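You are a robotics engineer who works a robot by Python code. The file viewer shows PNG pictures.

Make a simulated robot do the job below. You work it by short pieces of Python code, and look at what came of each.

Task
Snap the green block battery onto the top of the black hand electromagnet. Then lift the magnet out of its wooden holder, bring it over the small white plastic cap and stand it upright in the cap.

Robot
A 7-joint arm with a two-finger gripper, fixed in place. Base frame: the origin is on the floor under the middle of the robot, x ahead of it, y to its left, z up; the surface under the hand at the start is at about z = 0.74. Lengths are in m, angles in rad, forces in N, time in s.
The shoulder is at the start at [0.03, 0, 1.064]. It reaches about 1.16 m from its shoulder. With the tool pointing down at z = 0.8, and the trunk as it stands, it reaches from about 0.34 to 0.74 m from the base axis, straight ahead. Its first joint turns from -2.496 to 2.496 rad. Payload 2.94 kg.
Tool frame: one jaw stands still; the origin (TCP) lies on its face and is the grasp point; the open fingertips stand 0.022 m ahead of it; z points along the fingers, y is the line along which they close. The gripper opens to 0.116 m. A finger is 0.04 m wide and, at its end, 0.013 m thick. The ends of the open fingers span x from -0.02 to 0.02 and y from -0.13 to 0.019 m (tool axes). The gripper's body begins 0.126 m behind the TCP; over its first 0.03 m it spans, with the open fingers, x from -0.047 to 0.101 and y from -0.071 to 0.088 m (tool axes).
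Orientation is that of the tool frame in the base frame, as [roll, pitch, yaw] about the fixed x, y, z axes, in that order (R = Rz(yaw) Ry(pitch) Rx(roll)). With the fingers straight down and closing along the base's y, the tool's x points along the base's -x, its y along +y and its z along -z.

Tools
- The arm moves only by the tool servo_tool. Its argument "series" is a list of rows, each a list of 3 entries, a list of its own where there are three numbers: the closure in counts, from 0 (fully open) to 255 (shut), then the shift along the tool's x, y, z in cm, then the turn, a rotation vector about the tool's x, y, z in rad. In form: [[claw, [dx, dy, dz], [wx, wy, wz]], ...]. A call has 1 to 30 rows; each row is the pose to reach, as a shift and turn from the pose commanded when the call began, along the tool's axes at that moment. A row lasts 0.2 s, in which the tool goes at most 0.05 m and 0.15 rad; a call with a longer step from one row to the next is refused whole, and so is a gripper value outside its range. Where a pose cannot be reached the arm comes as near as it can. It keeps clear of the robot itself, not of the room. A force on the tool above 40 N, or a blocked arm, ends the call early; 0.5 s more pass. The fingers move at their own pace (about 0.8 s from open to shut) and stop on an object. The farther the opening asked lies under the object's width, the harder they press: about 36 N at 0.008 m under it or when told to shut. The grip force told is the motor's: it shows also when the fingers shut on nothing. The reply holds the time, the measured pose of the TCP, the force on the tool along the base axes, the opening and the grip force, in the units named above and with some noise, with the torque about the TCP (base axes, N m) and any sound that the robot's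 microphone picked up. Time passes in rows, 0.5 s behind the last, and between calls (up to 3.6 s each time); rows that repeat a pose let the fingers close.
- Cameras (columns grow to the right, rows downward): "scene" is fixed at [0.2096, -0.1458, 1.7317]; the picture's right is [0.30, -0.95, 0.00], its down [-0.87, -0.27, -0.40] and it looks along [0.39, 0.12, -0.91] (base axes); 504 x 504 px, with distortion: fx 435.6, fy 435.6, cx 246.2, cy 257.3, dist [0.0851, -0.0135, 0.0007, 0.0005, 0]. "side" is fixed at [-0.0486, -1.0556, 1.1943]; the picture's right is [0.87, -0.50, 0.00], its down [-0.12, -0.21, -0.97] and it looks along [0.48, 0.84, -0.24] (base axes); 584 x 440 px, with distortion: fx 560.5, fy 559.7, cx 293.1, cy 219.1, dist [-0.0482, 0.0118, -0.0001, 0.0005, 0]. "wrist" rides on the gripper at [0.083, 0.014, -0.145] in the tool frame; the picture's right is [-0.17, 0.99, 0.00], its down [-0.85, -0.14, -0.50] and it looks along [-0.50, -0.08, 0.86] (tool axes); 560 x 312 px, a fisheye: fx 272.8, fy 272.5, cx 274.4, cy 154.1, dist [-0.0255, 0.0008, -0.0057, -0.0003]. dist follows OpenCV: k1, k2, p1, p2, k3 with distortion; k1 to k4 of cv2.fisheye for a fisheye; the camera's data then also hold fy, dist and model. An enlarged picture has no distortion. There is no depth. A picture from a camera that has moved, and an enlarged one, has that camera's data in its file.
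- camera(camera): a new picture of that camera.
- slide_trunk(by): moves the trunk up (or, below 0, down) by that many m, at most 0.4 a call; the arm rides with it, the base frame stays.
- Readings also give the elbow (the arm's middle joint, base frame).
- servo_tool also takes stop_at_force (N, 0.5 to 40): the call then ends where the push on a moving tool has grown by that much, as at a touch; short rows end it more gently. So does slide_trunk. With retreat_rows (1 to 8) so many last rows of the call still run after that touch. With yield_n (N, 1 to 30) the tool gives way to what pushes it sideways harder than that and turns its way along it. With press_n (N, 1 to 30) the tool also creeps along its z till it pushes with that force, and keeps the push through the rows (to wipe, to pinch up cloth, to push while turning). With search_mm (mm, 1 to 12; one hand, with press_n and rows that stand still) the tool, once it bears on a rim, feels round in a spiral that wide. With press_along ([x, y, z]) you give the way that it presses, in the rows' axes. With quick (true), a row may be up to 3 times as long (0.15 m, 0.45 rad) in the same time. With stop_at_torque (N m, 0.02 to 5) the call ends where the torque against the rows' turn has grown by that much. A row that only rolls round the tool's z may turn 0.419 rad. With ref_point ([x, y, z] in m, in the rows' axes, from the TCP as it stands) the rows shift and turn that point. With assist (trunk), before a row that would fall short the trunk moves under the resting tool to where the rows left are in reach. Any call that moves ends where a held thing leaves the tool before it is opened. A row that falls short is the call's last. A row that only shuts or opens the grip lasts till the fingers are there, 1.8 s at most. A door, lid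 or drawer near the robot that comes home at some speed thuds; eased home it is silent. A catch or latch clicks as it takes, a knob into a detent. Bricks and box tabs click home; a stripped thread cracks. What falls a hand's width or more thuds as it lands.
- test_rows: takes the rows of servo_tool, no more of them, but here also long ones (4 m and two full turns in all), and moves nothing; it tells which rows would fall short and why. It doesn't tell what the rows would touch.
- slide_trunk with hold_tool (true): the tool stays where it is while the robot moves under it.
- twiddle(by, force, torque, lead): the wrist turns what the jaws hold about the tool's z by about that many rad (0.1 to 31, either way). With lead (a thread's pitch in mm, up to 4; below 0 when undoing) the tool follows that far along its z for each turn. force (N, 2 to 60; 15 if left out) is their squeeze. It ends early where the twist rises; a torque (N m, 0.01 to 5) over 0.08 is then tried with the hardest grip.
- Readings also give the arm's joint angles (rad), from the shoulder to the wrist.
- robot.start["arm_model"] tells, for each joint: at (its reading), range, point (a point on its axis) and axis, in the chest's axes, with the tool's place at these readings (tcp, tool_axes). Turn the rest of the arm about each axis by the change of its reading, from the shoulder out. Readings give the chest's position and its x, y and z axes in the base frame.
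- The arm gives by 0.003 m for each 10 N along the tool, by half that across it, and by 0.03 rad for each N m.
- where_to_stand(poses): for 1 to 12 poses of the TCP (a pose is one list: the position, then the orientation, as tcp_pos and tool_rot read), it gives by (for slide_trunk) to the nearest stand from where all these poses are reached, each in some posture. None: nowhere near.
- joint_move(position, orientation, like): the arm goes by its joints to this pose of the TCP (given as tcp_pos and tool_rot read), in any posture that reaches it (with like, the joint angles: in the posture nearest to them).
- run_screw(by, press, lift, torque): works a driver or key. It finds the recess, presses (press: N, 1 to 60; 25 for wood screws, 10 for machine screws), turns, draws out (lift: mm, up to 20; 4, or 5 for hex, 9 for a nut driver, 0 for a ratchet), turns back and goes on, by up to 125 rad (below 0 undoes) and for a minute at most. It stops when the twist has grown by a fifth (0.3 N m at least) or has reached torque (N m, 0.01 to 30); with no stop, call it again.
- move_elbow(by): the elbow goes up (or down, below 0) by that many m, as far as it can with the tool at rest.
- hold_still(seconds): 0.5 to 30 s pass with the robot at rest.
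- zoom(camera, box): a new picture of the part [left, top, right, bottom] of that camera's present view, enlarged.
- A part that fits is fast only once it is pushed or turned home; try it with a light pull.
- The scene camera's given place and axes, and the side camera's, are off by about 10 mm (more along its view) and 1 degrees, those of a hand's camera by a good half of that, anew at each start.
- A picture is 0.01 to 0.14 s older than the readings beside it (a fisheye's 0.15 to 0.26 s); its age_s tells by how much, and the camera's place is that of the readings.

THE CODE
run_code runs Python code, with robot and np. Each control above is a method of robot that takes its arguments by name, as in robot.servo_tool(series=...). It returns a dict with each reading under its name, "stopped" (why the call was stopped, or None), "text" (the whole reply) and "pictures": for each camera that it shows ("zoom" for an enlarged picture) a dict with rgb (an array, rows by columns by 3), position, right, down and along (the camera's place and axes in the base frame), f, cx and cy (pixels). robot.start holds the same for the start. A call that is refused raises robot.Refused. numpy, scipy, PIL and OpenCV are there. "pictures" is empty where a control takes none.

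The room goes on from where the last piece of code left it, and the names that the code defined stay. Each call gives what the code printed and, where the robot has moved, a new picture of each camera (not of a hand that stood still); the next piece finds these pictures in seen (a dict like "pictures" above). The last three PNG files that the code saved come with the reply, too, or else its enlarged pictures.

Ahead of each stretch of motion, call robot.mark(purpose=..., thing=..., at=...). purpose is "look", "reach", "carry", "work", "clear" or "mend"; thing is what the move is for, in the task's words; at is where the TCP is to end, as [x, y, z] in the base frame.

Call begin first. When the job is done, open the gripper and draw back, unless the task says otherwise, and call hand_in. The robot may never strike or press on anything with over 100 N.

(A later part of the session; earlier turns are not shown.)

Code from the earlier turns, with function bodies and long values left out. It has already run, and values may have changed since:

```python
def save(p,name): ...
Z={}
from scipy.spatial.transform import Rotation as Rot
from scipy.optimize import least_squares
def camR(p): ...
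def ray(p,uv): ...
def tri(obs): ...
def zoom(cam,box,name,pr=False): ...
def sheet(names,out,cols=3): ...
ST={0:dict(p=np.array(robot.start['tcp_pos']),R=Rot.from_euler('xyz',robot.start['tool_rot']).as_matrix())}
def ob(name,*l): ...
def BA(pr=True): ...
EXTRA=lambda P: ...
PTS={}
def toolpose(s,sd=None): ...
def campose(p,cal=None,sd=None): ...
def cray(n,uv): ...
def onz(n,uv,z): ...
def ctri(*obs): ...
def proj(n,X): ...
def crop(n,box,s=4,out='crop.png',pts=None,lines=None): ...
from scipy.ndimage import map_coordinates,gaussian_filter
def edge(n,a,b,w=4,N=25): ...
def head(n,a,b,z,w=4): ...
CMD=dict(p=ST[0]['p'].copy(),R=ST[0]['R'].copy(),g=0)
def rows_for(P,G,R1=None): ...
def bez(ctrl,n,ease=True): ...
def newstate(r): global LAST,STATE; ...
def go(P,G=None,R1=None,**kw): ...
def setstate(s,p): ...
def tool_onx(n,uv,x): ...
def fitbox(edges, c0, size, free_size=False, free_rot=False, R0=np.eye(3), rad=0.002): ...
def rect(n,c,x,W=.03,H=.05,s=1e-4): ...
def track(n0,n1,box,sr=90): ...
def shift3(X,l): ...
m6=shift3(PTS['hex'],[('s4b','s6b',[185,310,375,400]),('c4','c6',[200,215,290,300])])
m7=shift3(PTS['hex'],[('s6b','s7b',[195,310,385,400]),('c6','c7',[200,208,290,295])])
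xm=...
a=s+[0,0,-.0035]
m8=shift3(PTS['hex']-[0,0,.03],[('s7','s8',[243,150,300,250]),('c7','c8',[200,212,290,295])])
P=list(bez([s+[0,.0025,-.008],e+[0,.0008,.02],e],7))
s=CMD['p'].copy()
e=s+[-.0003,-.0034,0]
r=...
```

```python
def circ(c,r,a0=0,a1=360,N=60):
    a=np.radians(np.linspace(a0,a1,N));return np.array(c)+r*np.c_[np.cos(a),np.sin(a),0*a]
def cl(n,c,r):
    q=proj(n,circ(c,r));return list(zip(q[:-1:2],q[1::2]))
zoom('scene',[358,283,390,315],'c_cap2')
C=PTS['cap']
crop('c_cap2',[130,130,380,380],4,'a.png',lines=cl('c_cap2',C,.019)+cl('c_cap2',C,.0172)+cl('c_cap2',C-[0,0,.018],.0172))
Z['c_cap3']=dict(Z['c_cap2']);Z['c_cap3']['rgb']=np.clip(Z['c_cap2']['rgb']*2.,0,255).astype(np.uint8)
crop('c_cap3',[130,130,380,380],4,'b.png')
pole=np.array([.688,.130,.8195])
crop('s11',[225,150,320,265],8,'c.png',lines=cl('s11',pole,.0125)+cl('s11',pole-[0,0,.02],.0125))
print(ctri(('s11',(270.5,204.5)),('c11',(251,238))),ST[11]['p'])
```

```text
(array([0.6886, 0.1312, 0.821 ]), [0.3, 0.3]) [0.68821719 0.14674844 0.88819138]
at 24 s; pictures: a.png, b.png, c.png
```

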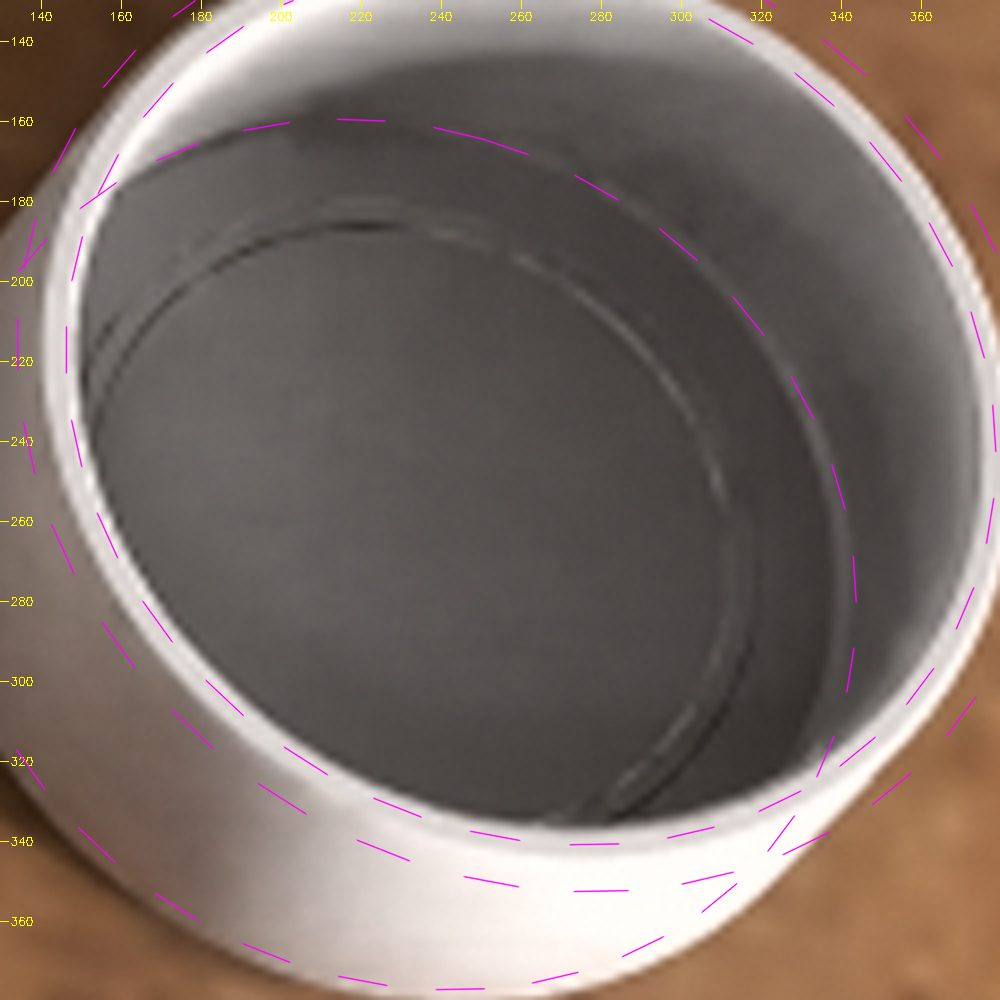

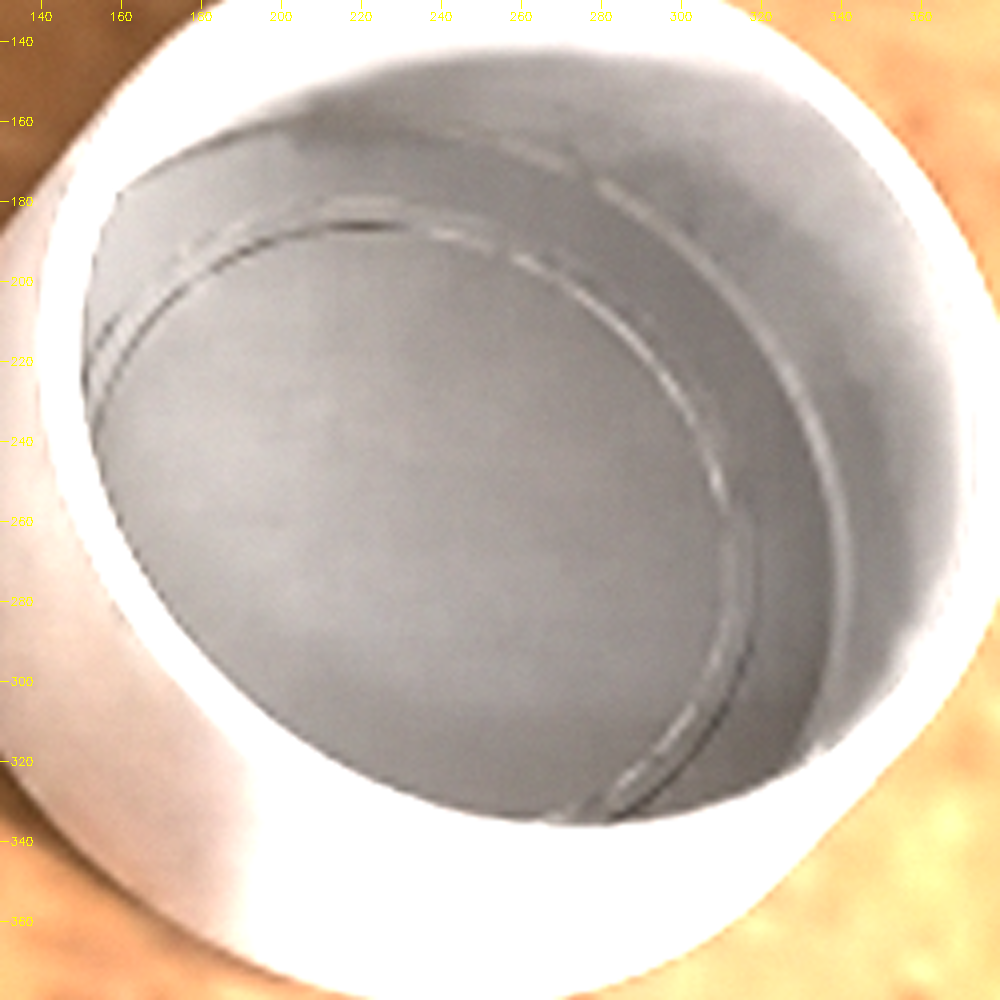

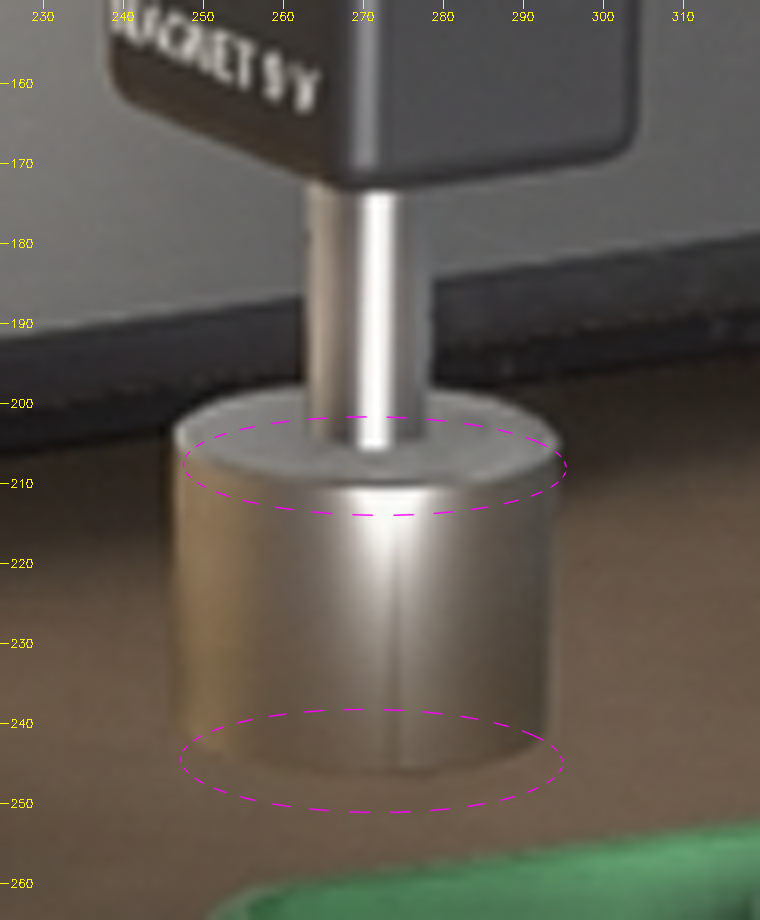

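```python
shift3(xm[:3]+[-.012,0,-.025],[('s9','s10',[238,222,300,262]),('c9','c10',[204,296,288,332])])
shift3(xm[:3]+[0,0,-.053],[('s9','s10',[252,270,286,304]),('c9','c10',[232,338,302,366])])
zoom('side',[287,160,337,232],'s11b')
def vtilt(n,a,b,X):
    a,b,e=edge(n,a,b,3);o,d1=cray(n,a);o,d2=cray(n,b);m=np.cross(d1,d2);m/=np.linalg.norm(m);print(n,'normal',m.round(4),round(e,2))
vtilt('s8',(305,150),(303,255),0);vtilt('s8',(238,143),(237.5,195),0);vtilt('s8',(247,47),(246,118),0)
vtilt('c8',(178,203),(196,305),0);vtilt('c11',(160,102),(178,210),0)
```

```text
[(array([0.93611145, 0.16629028], dtype=float32), 0.9148730039596558), (array([ 2.2355957 , -0.35787964], dtype=float32), 0.9646679162979126)]
shift mm [ 0.27 -0.59  0.03] [ 0.09 -0.03 -0.04  0.04]
[(array([ 1.1543274 , -0.02947998], dtype=float32), 0.9853137135505676), (array([ 1.9320221, -1.1227722], dtype=float32), 0.9860298037528992)]
shift mm [ 0.49 -0.44  0.07] [ 0.07 -0.02 -0.03  0.03]
s8 normal [-0.8444  0.5357  0.0052] 0.1
s8 normal [-0.8578  0.5139  0.0019] 0.0
s8 normal [-0.8567  0.5158 -0.0016] 1.08
c8 normal [-0.4825  0.8756  0.0238] 0.7
c11 normal [-0.4759  0.879   0.0297] 0.22
at 24 s; pictures: s11b.png
```

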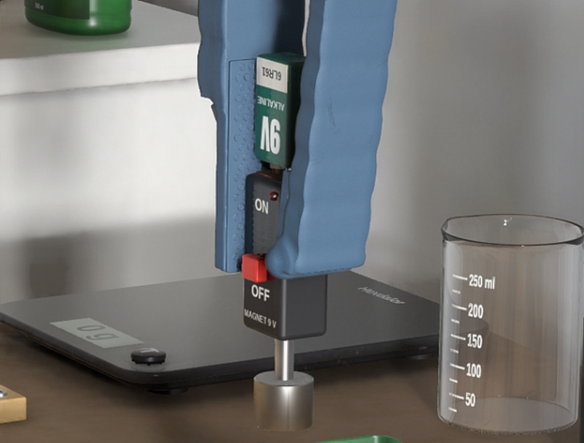

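```python
s=CMD['p'].copy();e=s+np.array([-.0839+.0007,-.4696+.0003,-.0246])
R1=Rot.from_rotvec([-.003,.007,0]).as_matrix()@CMD['R']
P=bez([s+[-.01,-.10,.04],e+[0,.03,.075],e],19)
t=robot.test_rows(series=rows_for(P,[255]*len(P),R1))['text'];print(t)
assert t.startswith('every')
robot.mark(purpose='carry',thing='black hand electromagnet',at=[.605,-.323,.864])
r=go(P,R1=R1)
zoom('side',[375,265,440,335],'s12');zoom('wrist',[210,65,310,165],'w12');zoom('scene',[350,265,410,325],'c12');setstate(12,Z['w12']);print(ST[12]['p'])
```

```text
every row is in reach
state 12 cmd [ 0.6065 -0.323   0.8634]
time: 29.1
tcp_pos: [0.6063, -0.3226, 0.8637]
tool_rot: [-3.141, -0.008, -3.14]
ft_force: [-0.2, 0.0, -1.6]
ft_torque: [0.04, -0.01, 0.0]
width: 0.0309
grasp_force: 34.6
joint angles: [0.429, 0.421, 0.059, 0.195, -0.047, 0.368, -0.524]
elbow: [0.4475, -0.2271, 1.3028]
joints allow a turn about the tool's z of: [3.665, -2.618]
trunk travel left (down, up): [-0.242, 0.248]
chest position: [0.0029, -0.0028, 1.1483]
chest axes: [[1.0, 0.0, -0.0022], [0.0, 1.0, 0.0014], [0.0022, -0.0014, 1.0]]
[ 0.60515425 -0.32197715  0.86358824]
at 29 s; pictures: scene, wrist, side, s12.png, w12.png, c12.png
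```

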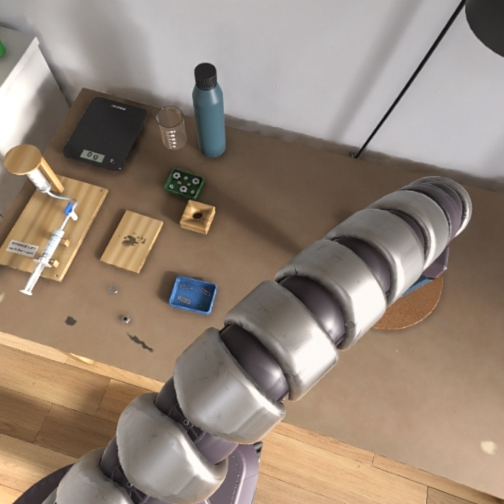

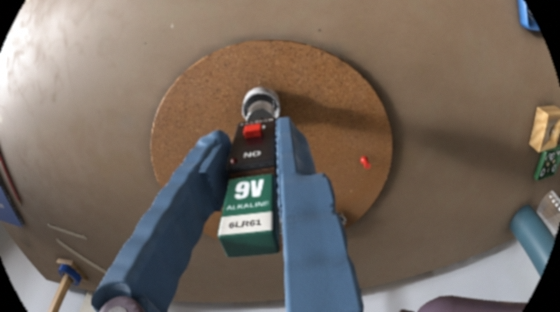

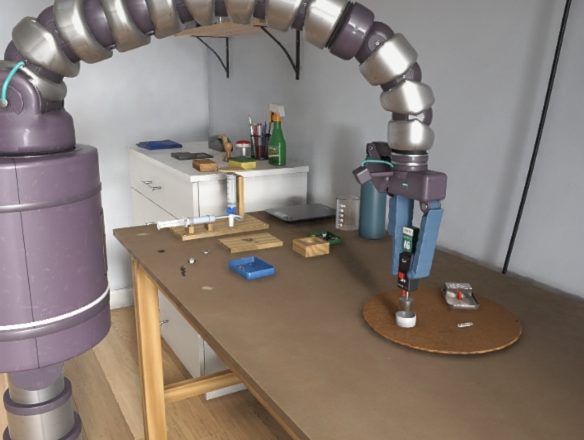

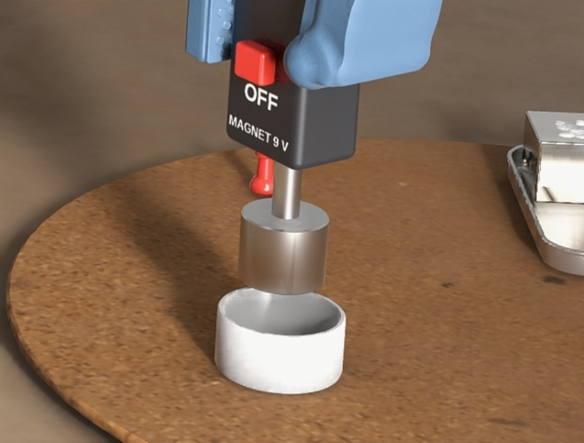

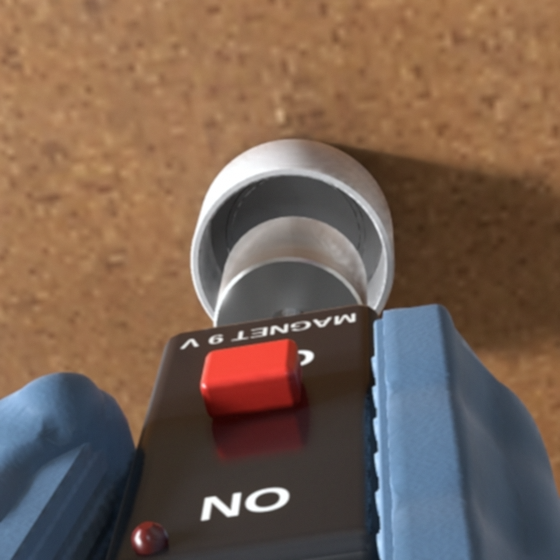

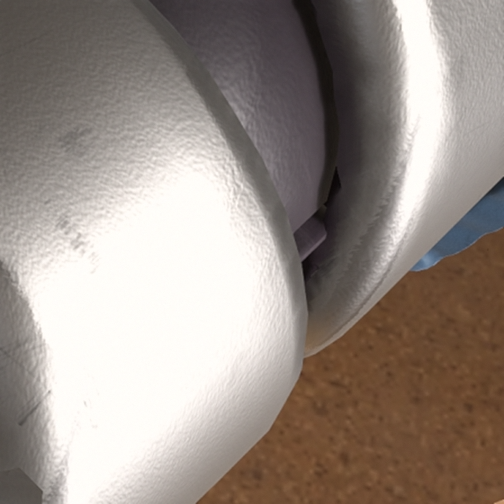

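```python
def fitcirc(n,pts,z,r=None):
    Q=np.array([onz(n,p,z)[:2] for p in pts])
    s=least_squares(lambda x:np.r_[np.linalg.norm(Q-x[:2],axis=1)-x[2],0 if r is None else 10*(x[2]-r)],[.605,-.338,.015]);print(n,z,s.x.round(4),(s.fun*1000).round(2));return s.x
def ringpts(n,c,r,a0,a1,w=.0015,sign=1):
    im=gaussian_filter(Z[n]['rgb'][...,2].astype(float),.8);out=[]
    for a in np.radians(np.linspace(a0,a1,14)):
        rr=np.linspace(r-w,r+w,60);q=proj(n,np.array(c)+rr[:,None]*np.array([np.cos(a),np.sin(a),0]))
        v=map_coordinates(im,[q[:,1],q[:,0]],order=1);out.append(q[(v if sign==0 else sign*np.gradient(v)).argmax()])
    return out
ci=fitcirc('w12',[(198,262),(204,228),(230,192),(290,173),(345,192),(378,228),(387,265),(381,300),(205,295)],C[2])
ci=fitcirc('w12',ringpts('w12',[ci[0],ci[1],C[2]],ci[2],90,270,.0008,-1),C[2])
pt=fitcirc('w12',[(217,312),(228,285),(255,265),(290,258),(325,267),(352,288),(361,305)],.7965)
pt=fitcirc('w12',ringpts('w12',[pt[0],pt[1],.7965],pt[2],105,255,.0008,0),.7965)
fitcirc('s12',[(240,213),(260,200),(285,200),(329,218),(310,230),(284,232),(257,227)],.7965)
fitcirc('s12',[(217,307),(240,326),(281,335),(320,331),(347,314)],C[2])
crop('s12',[200,150,370,400],4,'a.png',lines=cl('s12',C,.0177)+cl('s12',[C[0],C[1],.7965],.0125)+cl('s12',[C[0],C[1],.7765],.0125))
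crop('w12',[180,130,410,340],4,'b.png',lines=cl('w12',[ci[0],ci[1],C[2]],ci[2])+cl('w12',[ci[0],ci[1],.7965],.0125)+cl('w12',[ci[0],ci[1],.7765],.0125))
vtilt('s12',(358.5,92),(355,150),0)
```

```text
w12 0.765380947816058 [ 0.607  -0.3389  0.017 ] [-0.12  0.03  0.31  0.09 -0.32 -0.08  0.    0.24 -0.15  0.  ]
w12 0.765380947816058 [ 0.607  -0.3382  0.0168] [-0.52 -0.47  0.37  0.47  0.6   0.74 -0.69 -0.42 -0.37 -0.23 -0.11  0.11
  0.33  0.21  0.  ]
w12 0.7965 [ 0.6061 -0.3379  0.0121] [-0.12  0.17  0.01 -0.04 -0.1   0.08  0.    0.  ]
w12 0.7965 [ 0.6062 -0.338   0.0121] [-0.01  0.05  0.04 -0.04 -0.07  0.03 -0.06  0.01  0.04  0.02 -0.    0.05
 -0.   -0.05  0.  ]
s12 0.7965 [ 0.6016 -0.341   0.0122] [ 0.05  0.13 -0.4   0.54 -0.44 -0.09  0.21  0.  ]
s12 0.765380947816058 [ 0.606  -0.337   0.0186] [-0.27  0.28  0.37 -0.7   0.33  0.  ]
s12 normal [-0.7273  0.6862  0.0083] 0.05
at 29 s; pictures: a.png, b.png
```

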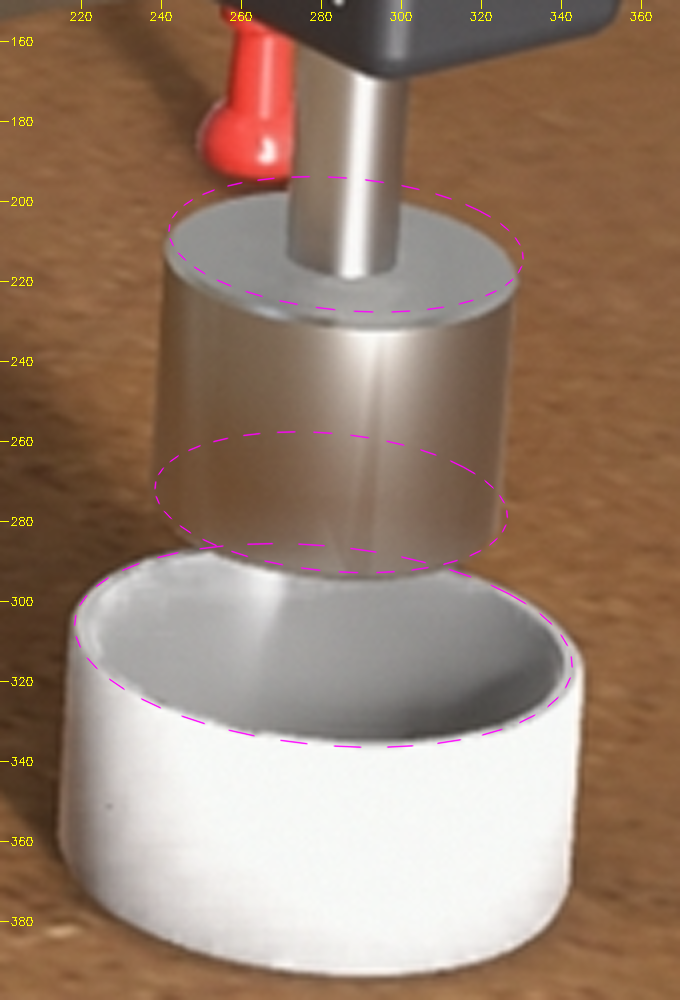

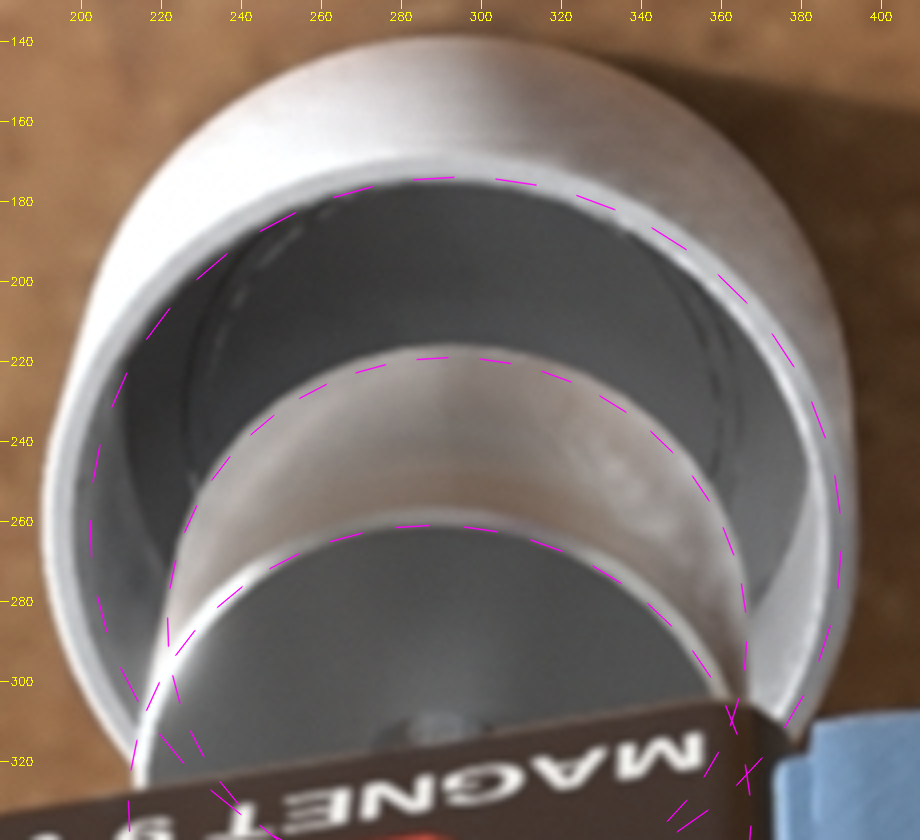

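```python
s=CMD['p'].copy()+[.0002,-.0007,0]
robot.mark(purpose='carry',thing='black hand electromagnet',at=[.606,-.323,.834])
P=[s-[0,0,d/1000] for d in(4,9,14,18.5,22,24.5,26.5,28,29.2,30.4,31.6,32.8,34,35)]
r=go(P,stop_at_force=3)
zoom('side',[375,265,440,335],'s13');zoom('wrist',[210,65,310,165],'w13');setstate(13,Z['w13']);print(ST[13]['p'])
print(track('s12','s13',[230,85,350,160]),track('s12','s13',[205,345,355,400]))
```

```text
state 13 cmd [ 0.6072 -0.3248  0.8365]
time: 31.2
tcp_pos: [0.6072, -0.3248, 0.8365]
tool_rot: [-3.141, -0.008, -3.14]
ft_force: [0.5, -0.2, -0.8]
ft_torque: [0.06, 0.02, -0.02]
width: 0.0309
grasp_force: 34.3
joint angles: [0.429, 0.438, 0.059, 0.19, -0.042, 0.356, -0.525]
elbow: [0.4505, -0.2309, 1.2799]
joints allow a turn about the tool's z of: [3.665, -2.618]
trunk travel left (down, up): [-0.242, 0.248]
chest position: [0.0029, -0.0028, 1.1483]
chest axes: [[1.0, 0.0, -0.0022], [0.0, 1.0, 0.0014], [0.0022, -0.0014, 1.0]]
stopped in row 8: the force on the tool changed by as much as was asked; the commanded pose now lies on the row's line, as far along as the tool got
[ 0.60598881 -0.32134191  0.83753319]
(array([-2.772583, 84.05214 ], dtype=float32), 0.9222027659416199) (array([0.0194397 , 0.24597168], dtype=float32), 0.9985679984092712)
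at 31 s; pictures: scene, wrist, side, s13.png, w13.png
```

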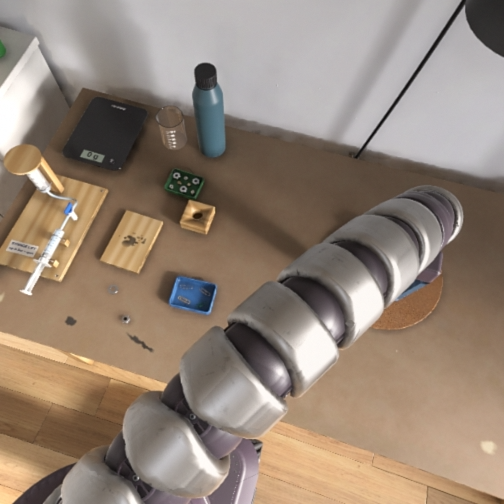

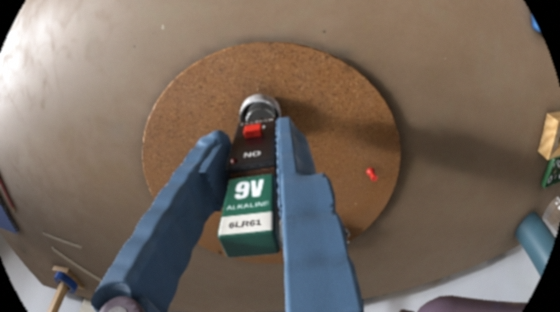

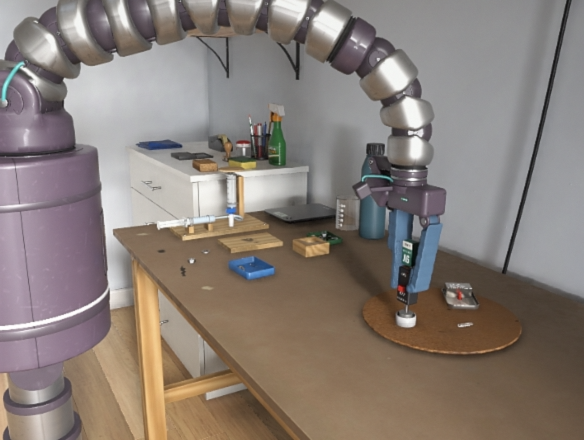

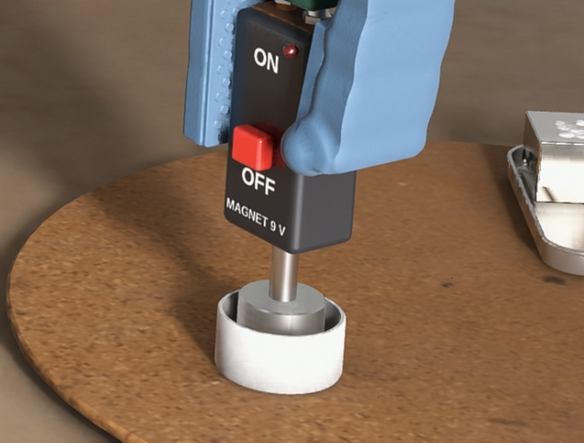

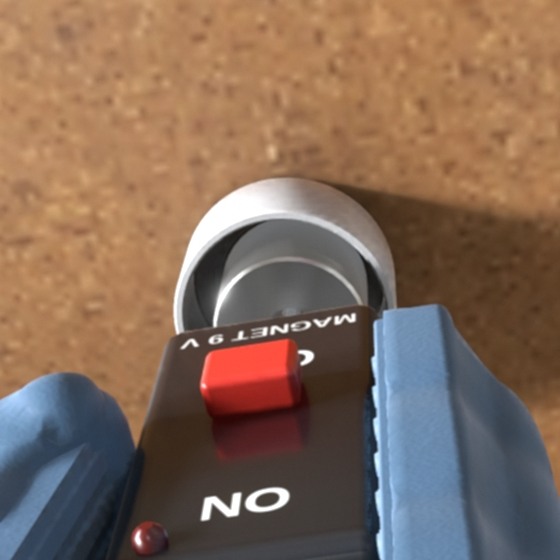

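```python
r=robot.hold_still(seconds=0.6);print(r['text'])
zoom('side',[375,265,440,335],'s13b')
print(track('s13','s13b',[228,165,350,245]))
vtilt('s13b',(355,176),(351.5,234),0)
```

```text
time: 31.8
tcp_pos: [0.6072, -0.3248, 0.8365]
tool_rot: [-3.141, -0.008, -3.14]
ft_force: [0.9, 0.6, 0.2]
mean force: [-0.15, -0.17, -0.34]
ft_torque: [0.03, 0.01, 0.0]
width: 0.0309
grasp_force: 33.8
joint angles: [0.429, 0.438, 0.059, 0.19, -0.042, 0.356, -0.525]
elbow: [0.4505, -0.2309, 1.2799]
trunk travel left (down, up): [-0.242, 0.248]
chest position: [0.0029, -0.0028, 1.1483]
chest axes: [[1.0, 0.0, -0.0022], [0.0, 1.0, 0.0014], [0.0022, -0.0014, 1.0]]
(array([ 0.05210876, -0.00778198], dtype=float32), 0.9984899163246155)
s13b normal [-0.7259  0.6877  0.0115] 0.06
at 32 s; pictures: scene, wrist, side, s13b.png
```

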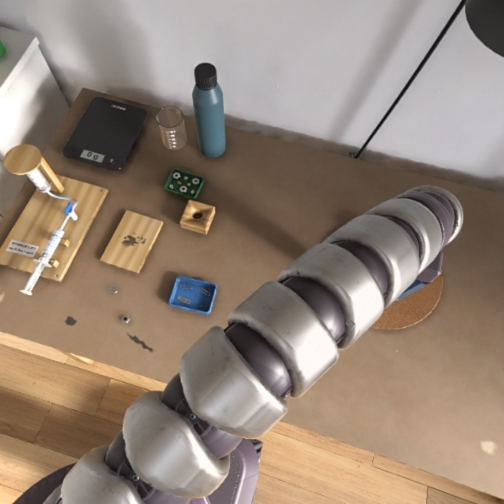

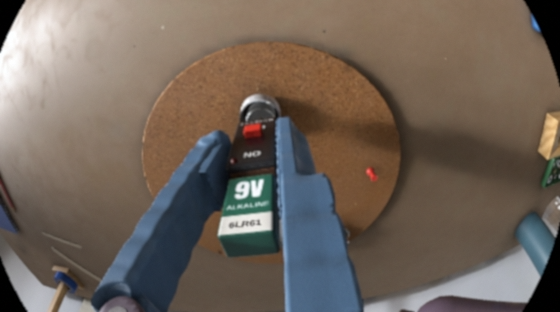

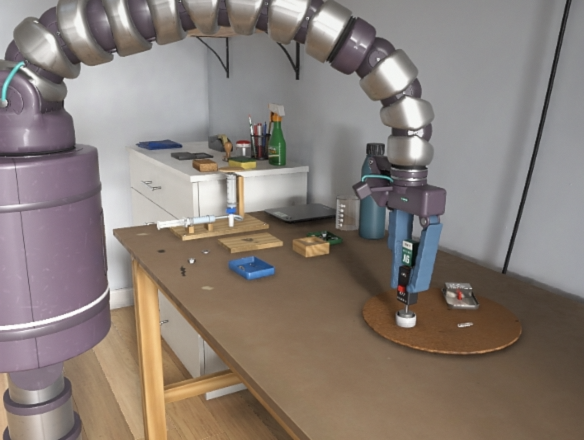

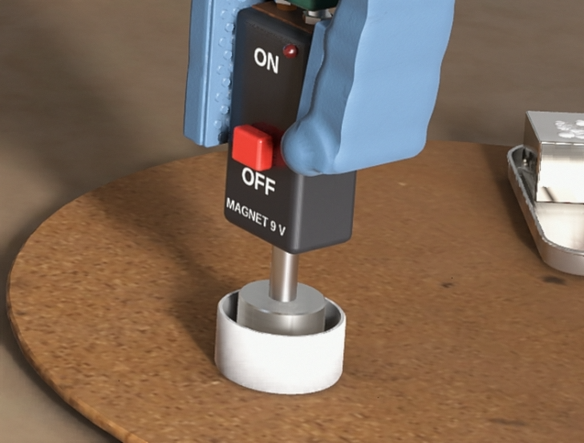

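```python
s=CMD['p'].copy()+[0,0,-.0003]
robot.mark(purpose='clear',thing='black hand electromagnet',at=[.607,-.313,.836])
r=go([s,s,s+[0,.0005,0],s+[0,.003,0],s+[0,.007,0],s+[0,.011,0]],[198,188,178,160,140,120])
zoom('side',[355,225,465,335],'s14');zoom('wrist',[170,70,340,270],'w14')
```

```text
state 14 cmd [ 0.6072 -0.3138  0.8362]
time: 33.6
tcp_pos: [0.6062, -0.3126, 0.8361]
tool_rot: [-3.139, -0.008, -3.138]
ft_force: [0.6, -0.9, 0.0]
ft_torque: [0.03, 0.03, 0.01]
width: 0.0606
grasp_force: 0.1
joint angles: [0.422, 0.431, 0.054, 0.202, -0.044, 0.346, -0.51]
elbow: [0.4534, -0.2252, 1.287]
joints allow a turn about the tool's z of: [3.665, -2.618]
trunk travel left (down, up): [-0.242, 0.248]
chest position: [0.0029, -0.0027, 1.1483]
chest axes: [[1.0, 0.0, -0.0022], [0.0, 1.0, 0.0013], [0.0022, -0.0013, 1.0]]
at 34 s; pictures: scene, wrist, side, s14.png, w14.png
```

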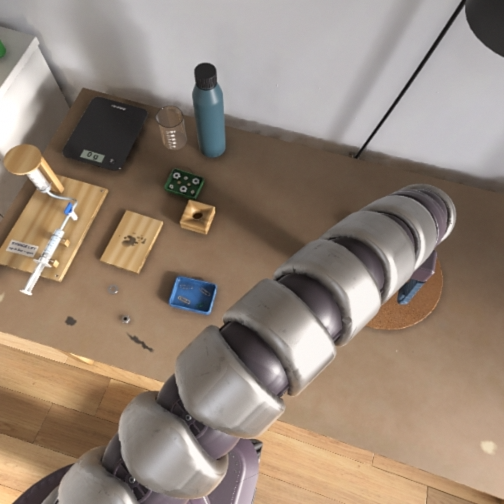

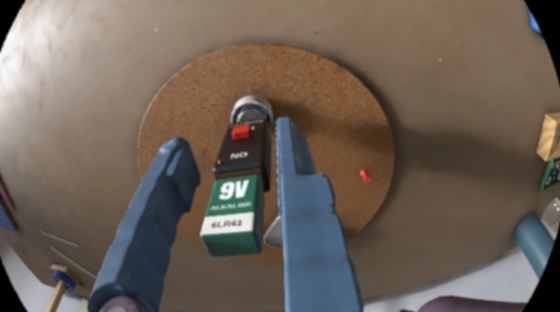

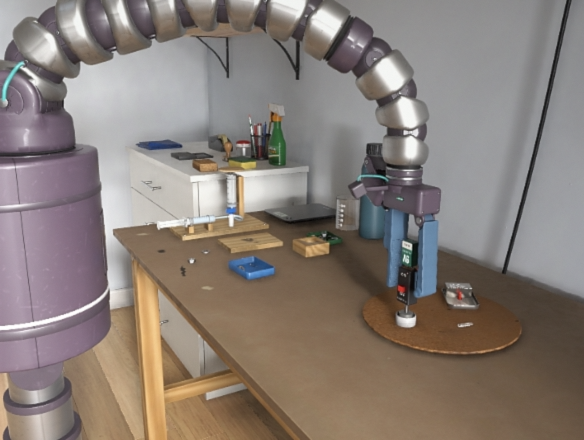

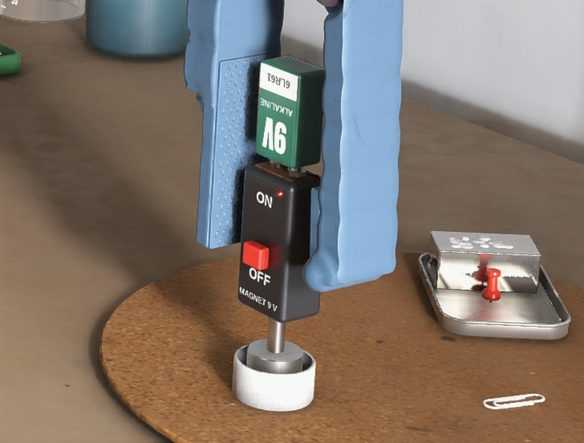

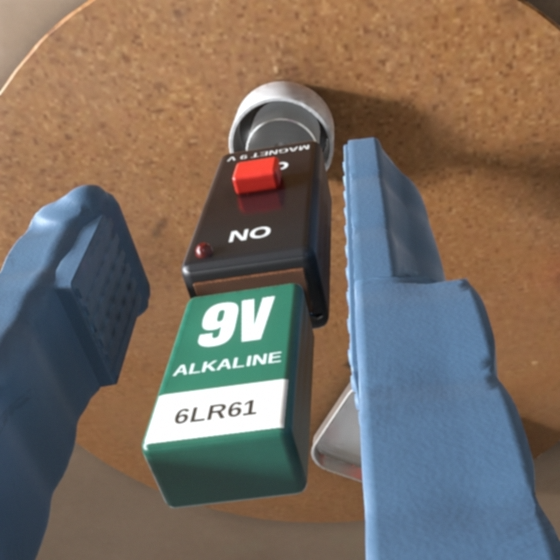

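```python
s=CMD['p'].copy();e=s+[-.05,.03,.17]
P=bez([s+[0,.006,.07],s+[-.005,.012,.14],e],9);G=np.linspace(120,0,10)[1:]
t=robot.test_rows(series=rows_for(P,G))['text'];print(t);assert t.startswith('every')
robot.mark(purpose='clear',thing='black hand electromagnet',at=e.tolist())
r=go(P,G)
zoom('side',[355,225,465,335],'s15');zoom('wrist',[190,90,310,210],'w15');zoom('scene',[165,175,225,235],'c15')
print(track('s14','s15',[262,70,300,400]),track('c4','c15',[120,380,380,500]))
vtilt('s15',(325,190),(318.5,308),0)
```

```text
every row is in reach
state 15 cmd [ 0.5572 -0.2838  1.0062]
time: 35.8
tcp_pos: [0.5548, -0.2825, 1.0077]
tool_rot: [3.14, -0.006, -3.137]
ft_force: [-0.6, 0.0, 0.3]
ft_torque: [0.0, -0.01, -0.02]
width: 0.1162
grasp_force: 0.0
joint angles: [0.433, 0.279, 0.051, 0.288, -0.077, 0.382, -0.48]
elbow: [0.3832, -0.1961, 1.4391]
joints allow a turn about the tool's z of: [3.491, -2.443]
trunk travel left (down, up): [-0.242, 0.248]
chest position: [0.0026, -0.0025, 1.1483]
chest axes: [[1.0, 0.0, -0.0019], [0.0, 1.0, 0.0012], [0.0019, -0.0012, 1.0]]
(array([0.02108765, 0.02490997], dtype=float32), 0.9468736052513123) (array([-0.0364151, -3.1960144], dtype=float32), 0.9767752885818481)
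s15 normal [-0.7276  0.686   0.0059] 0.07
at 36 s; pictures: scene, wrist, side, s15.png, w15.png, c15.png
```

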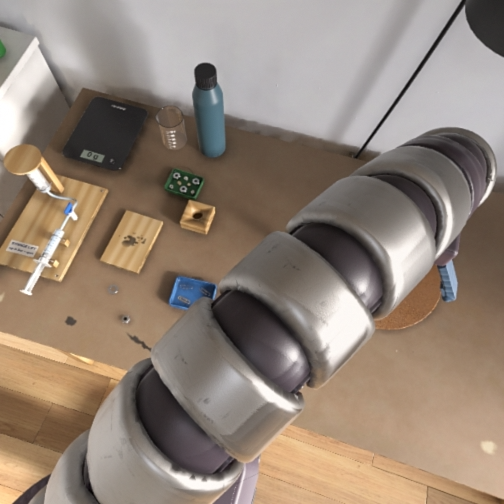

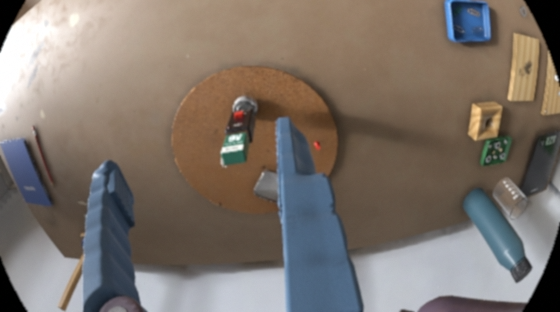

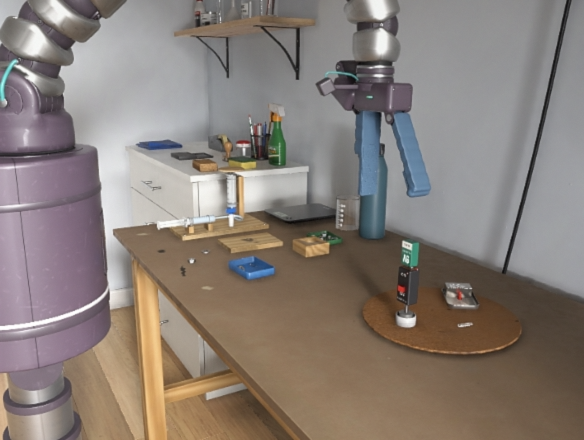

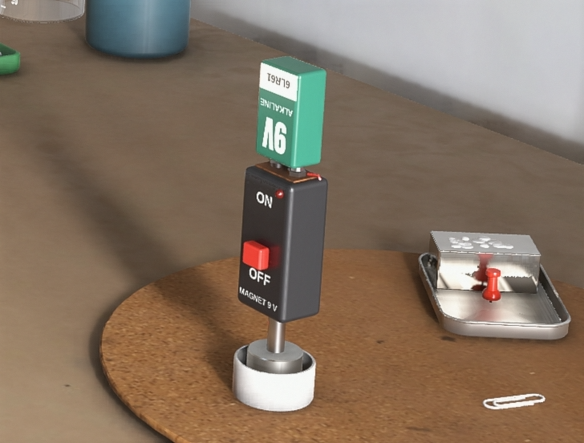

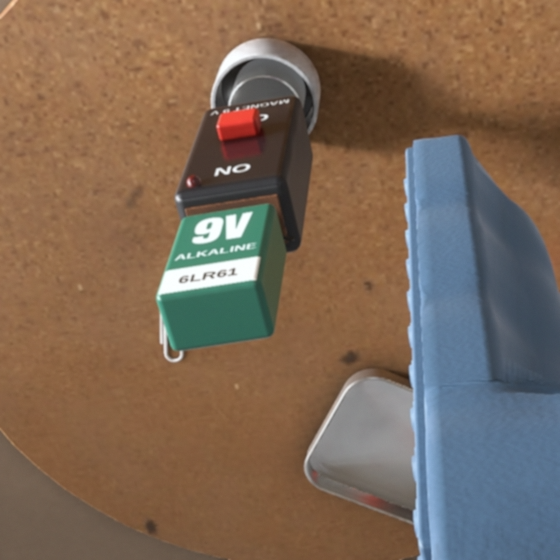

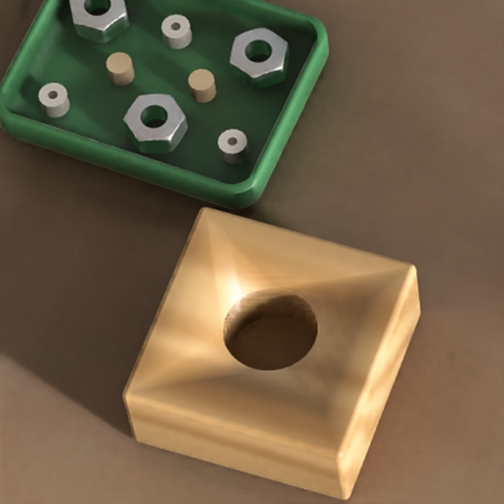

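Request:
hand_in()

```text
Handed in.
```

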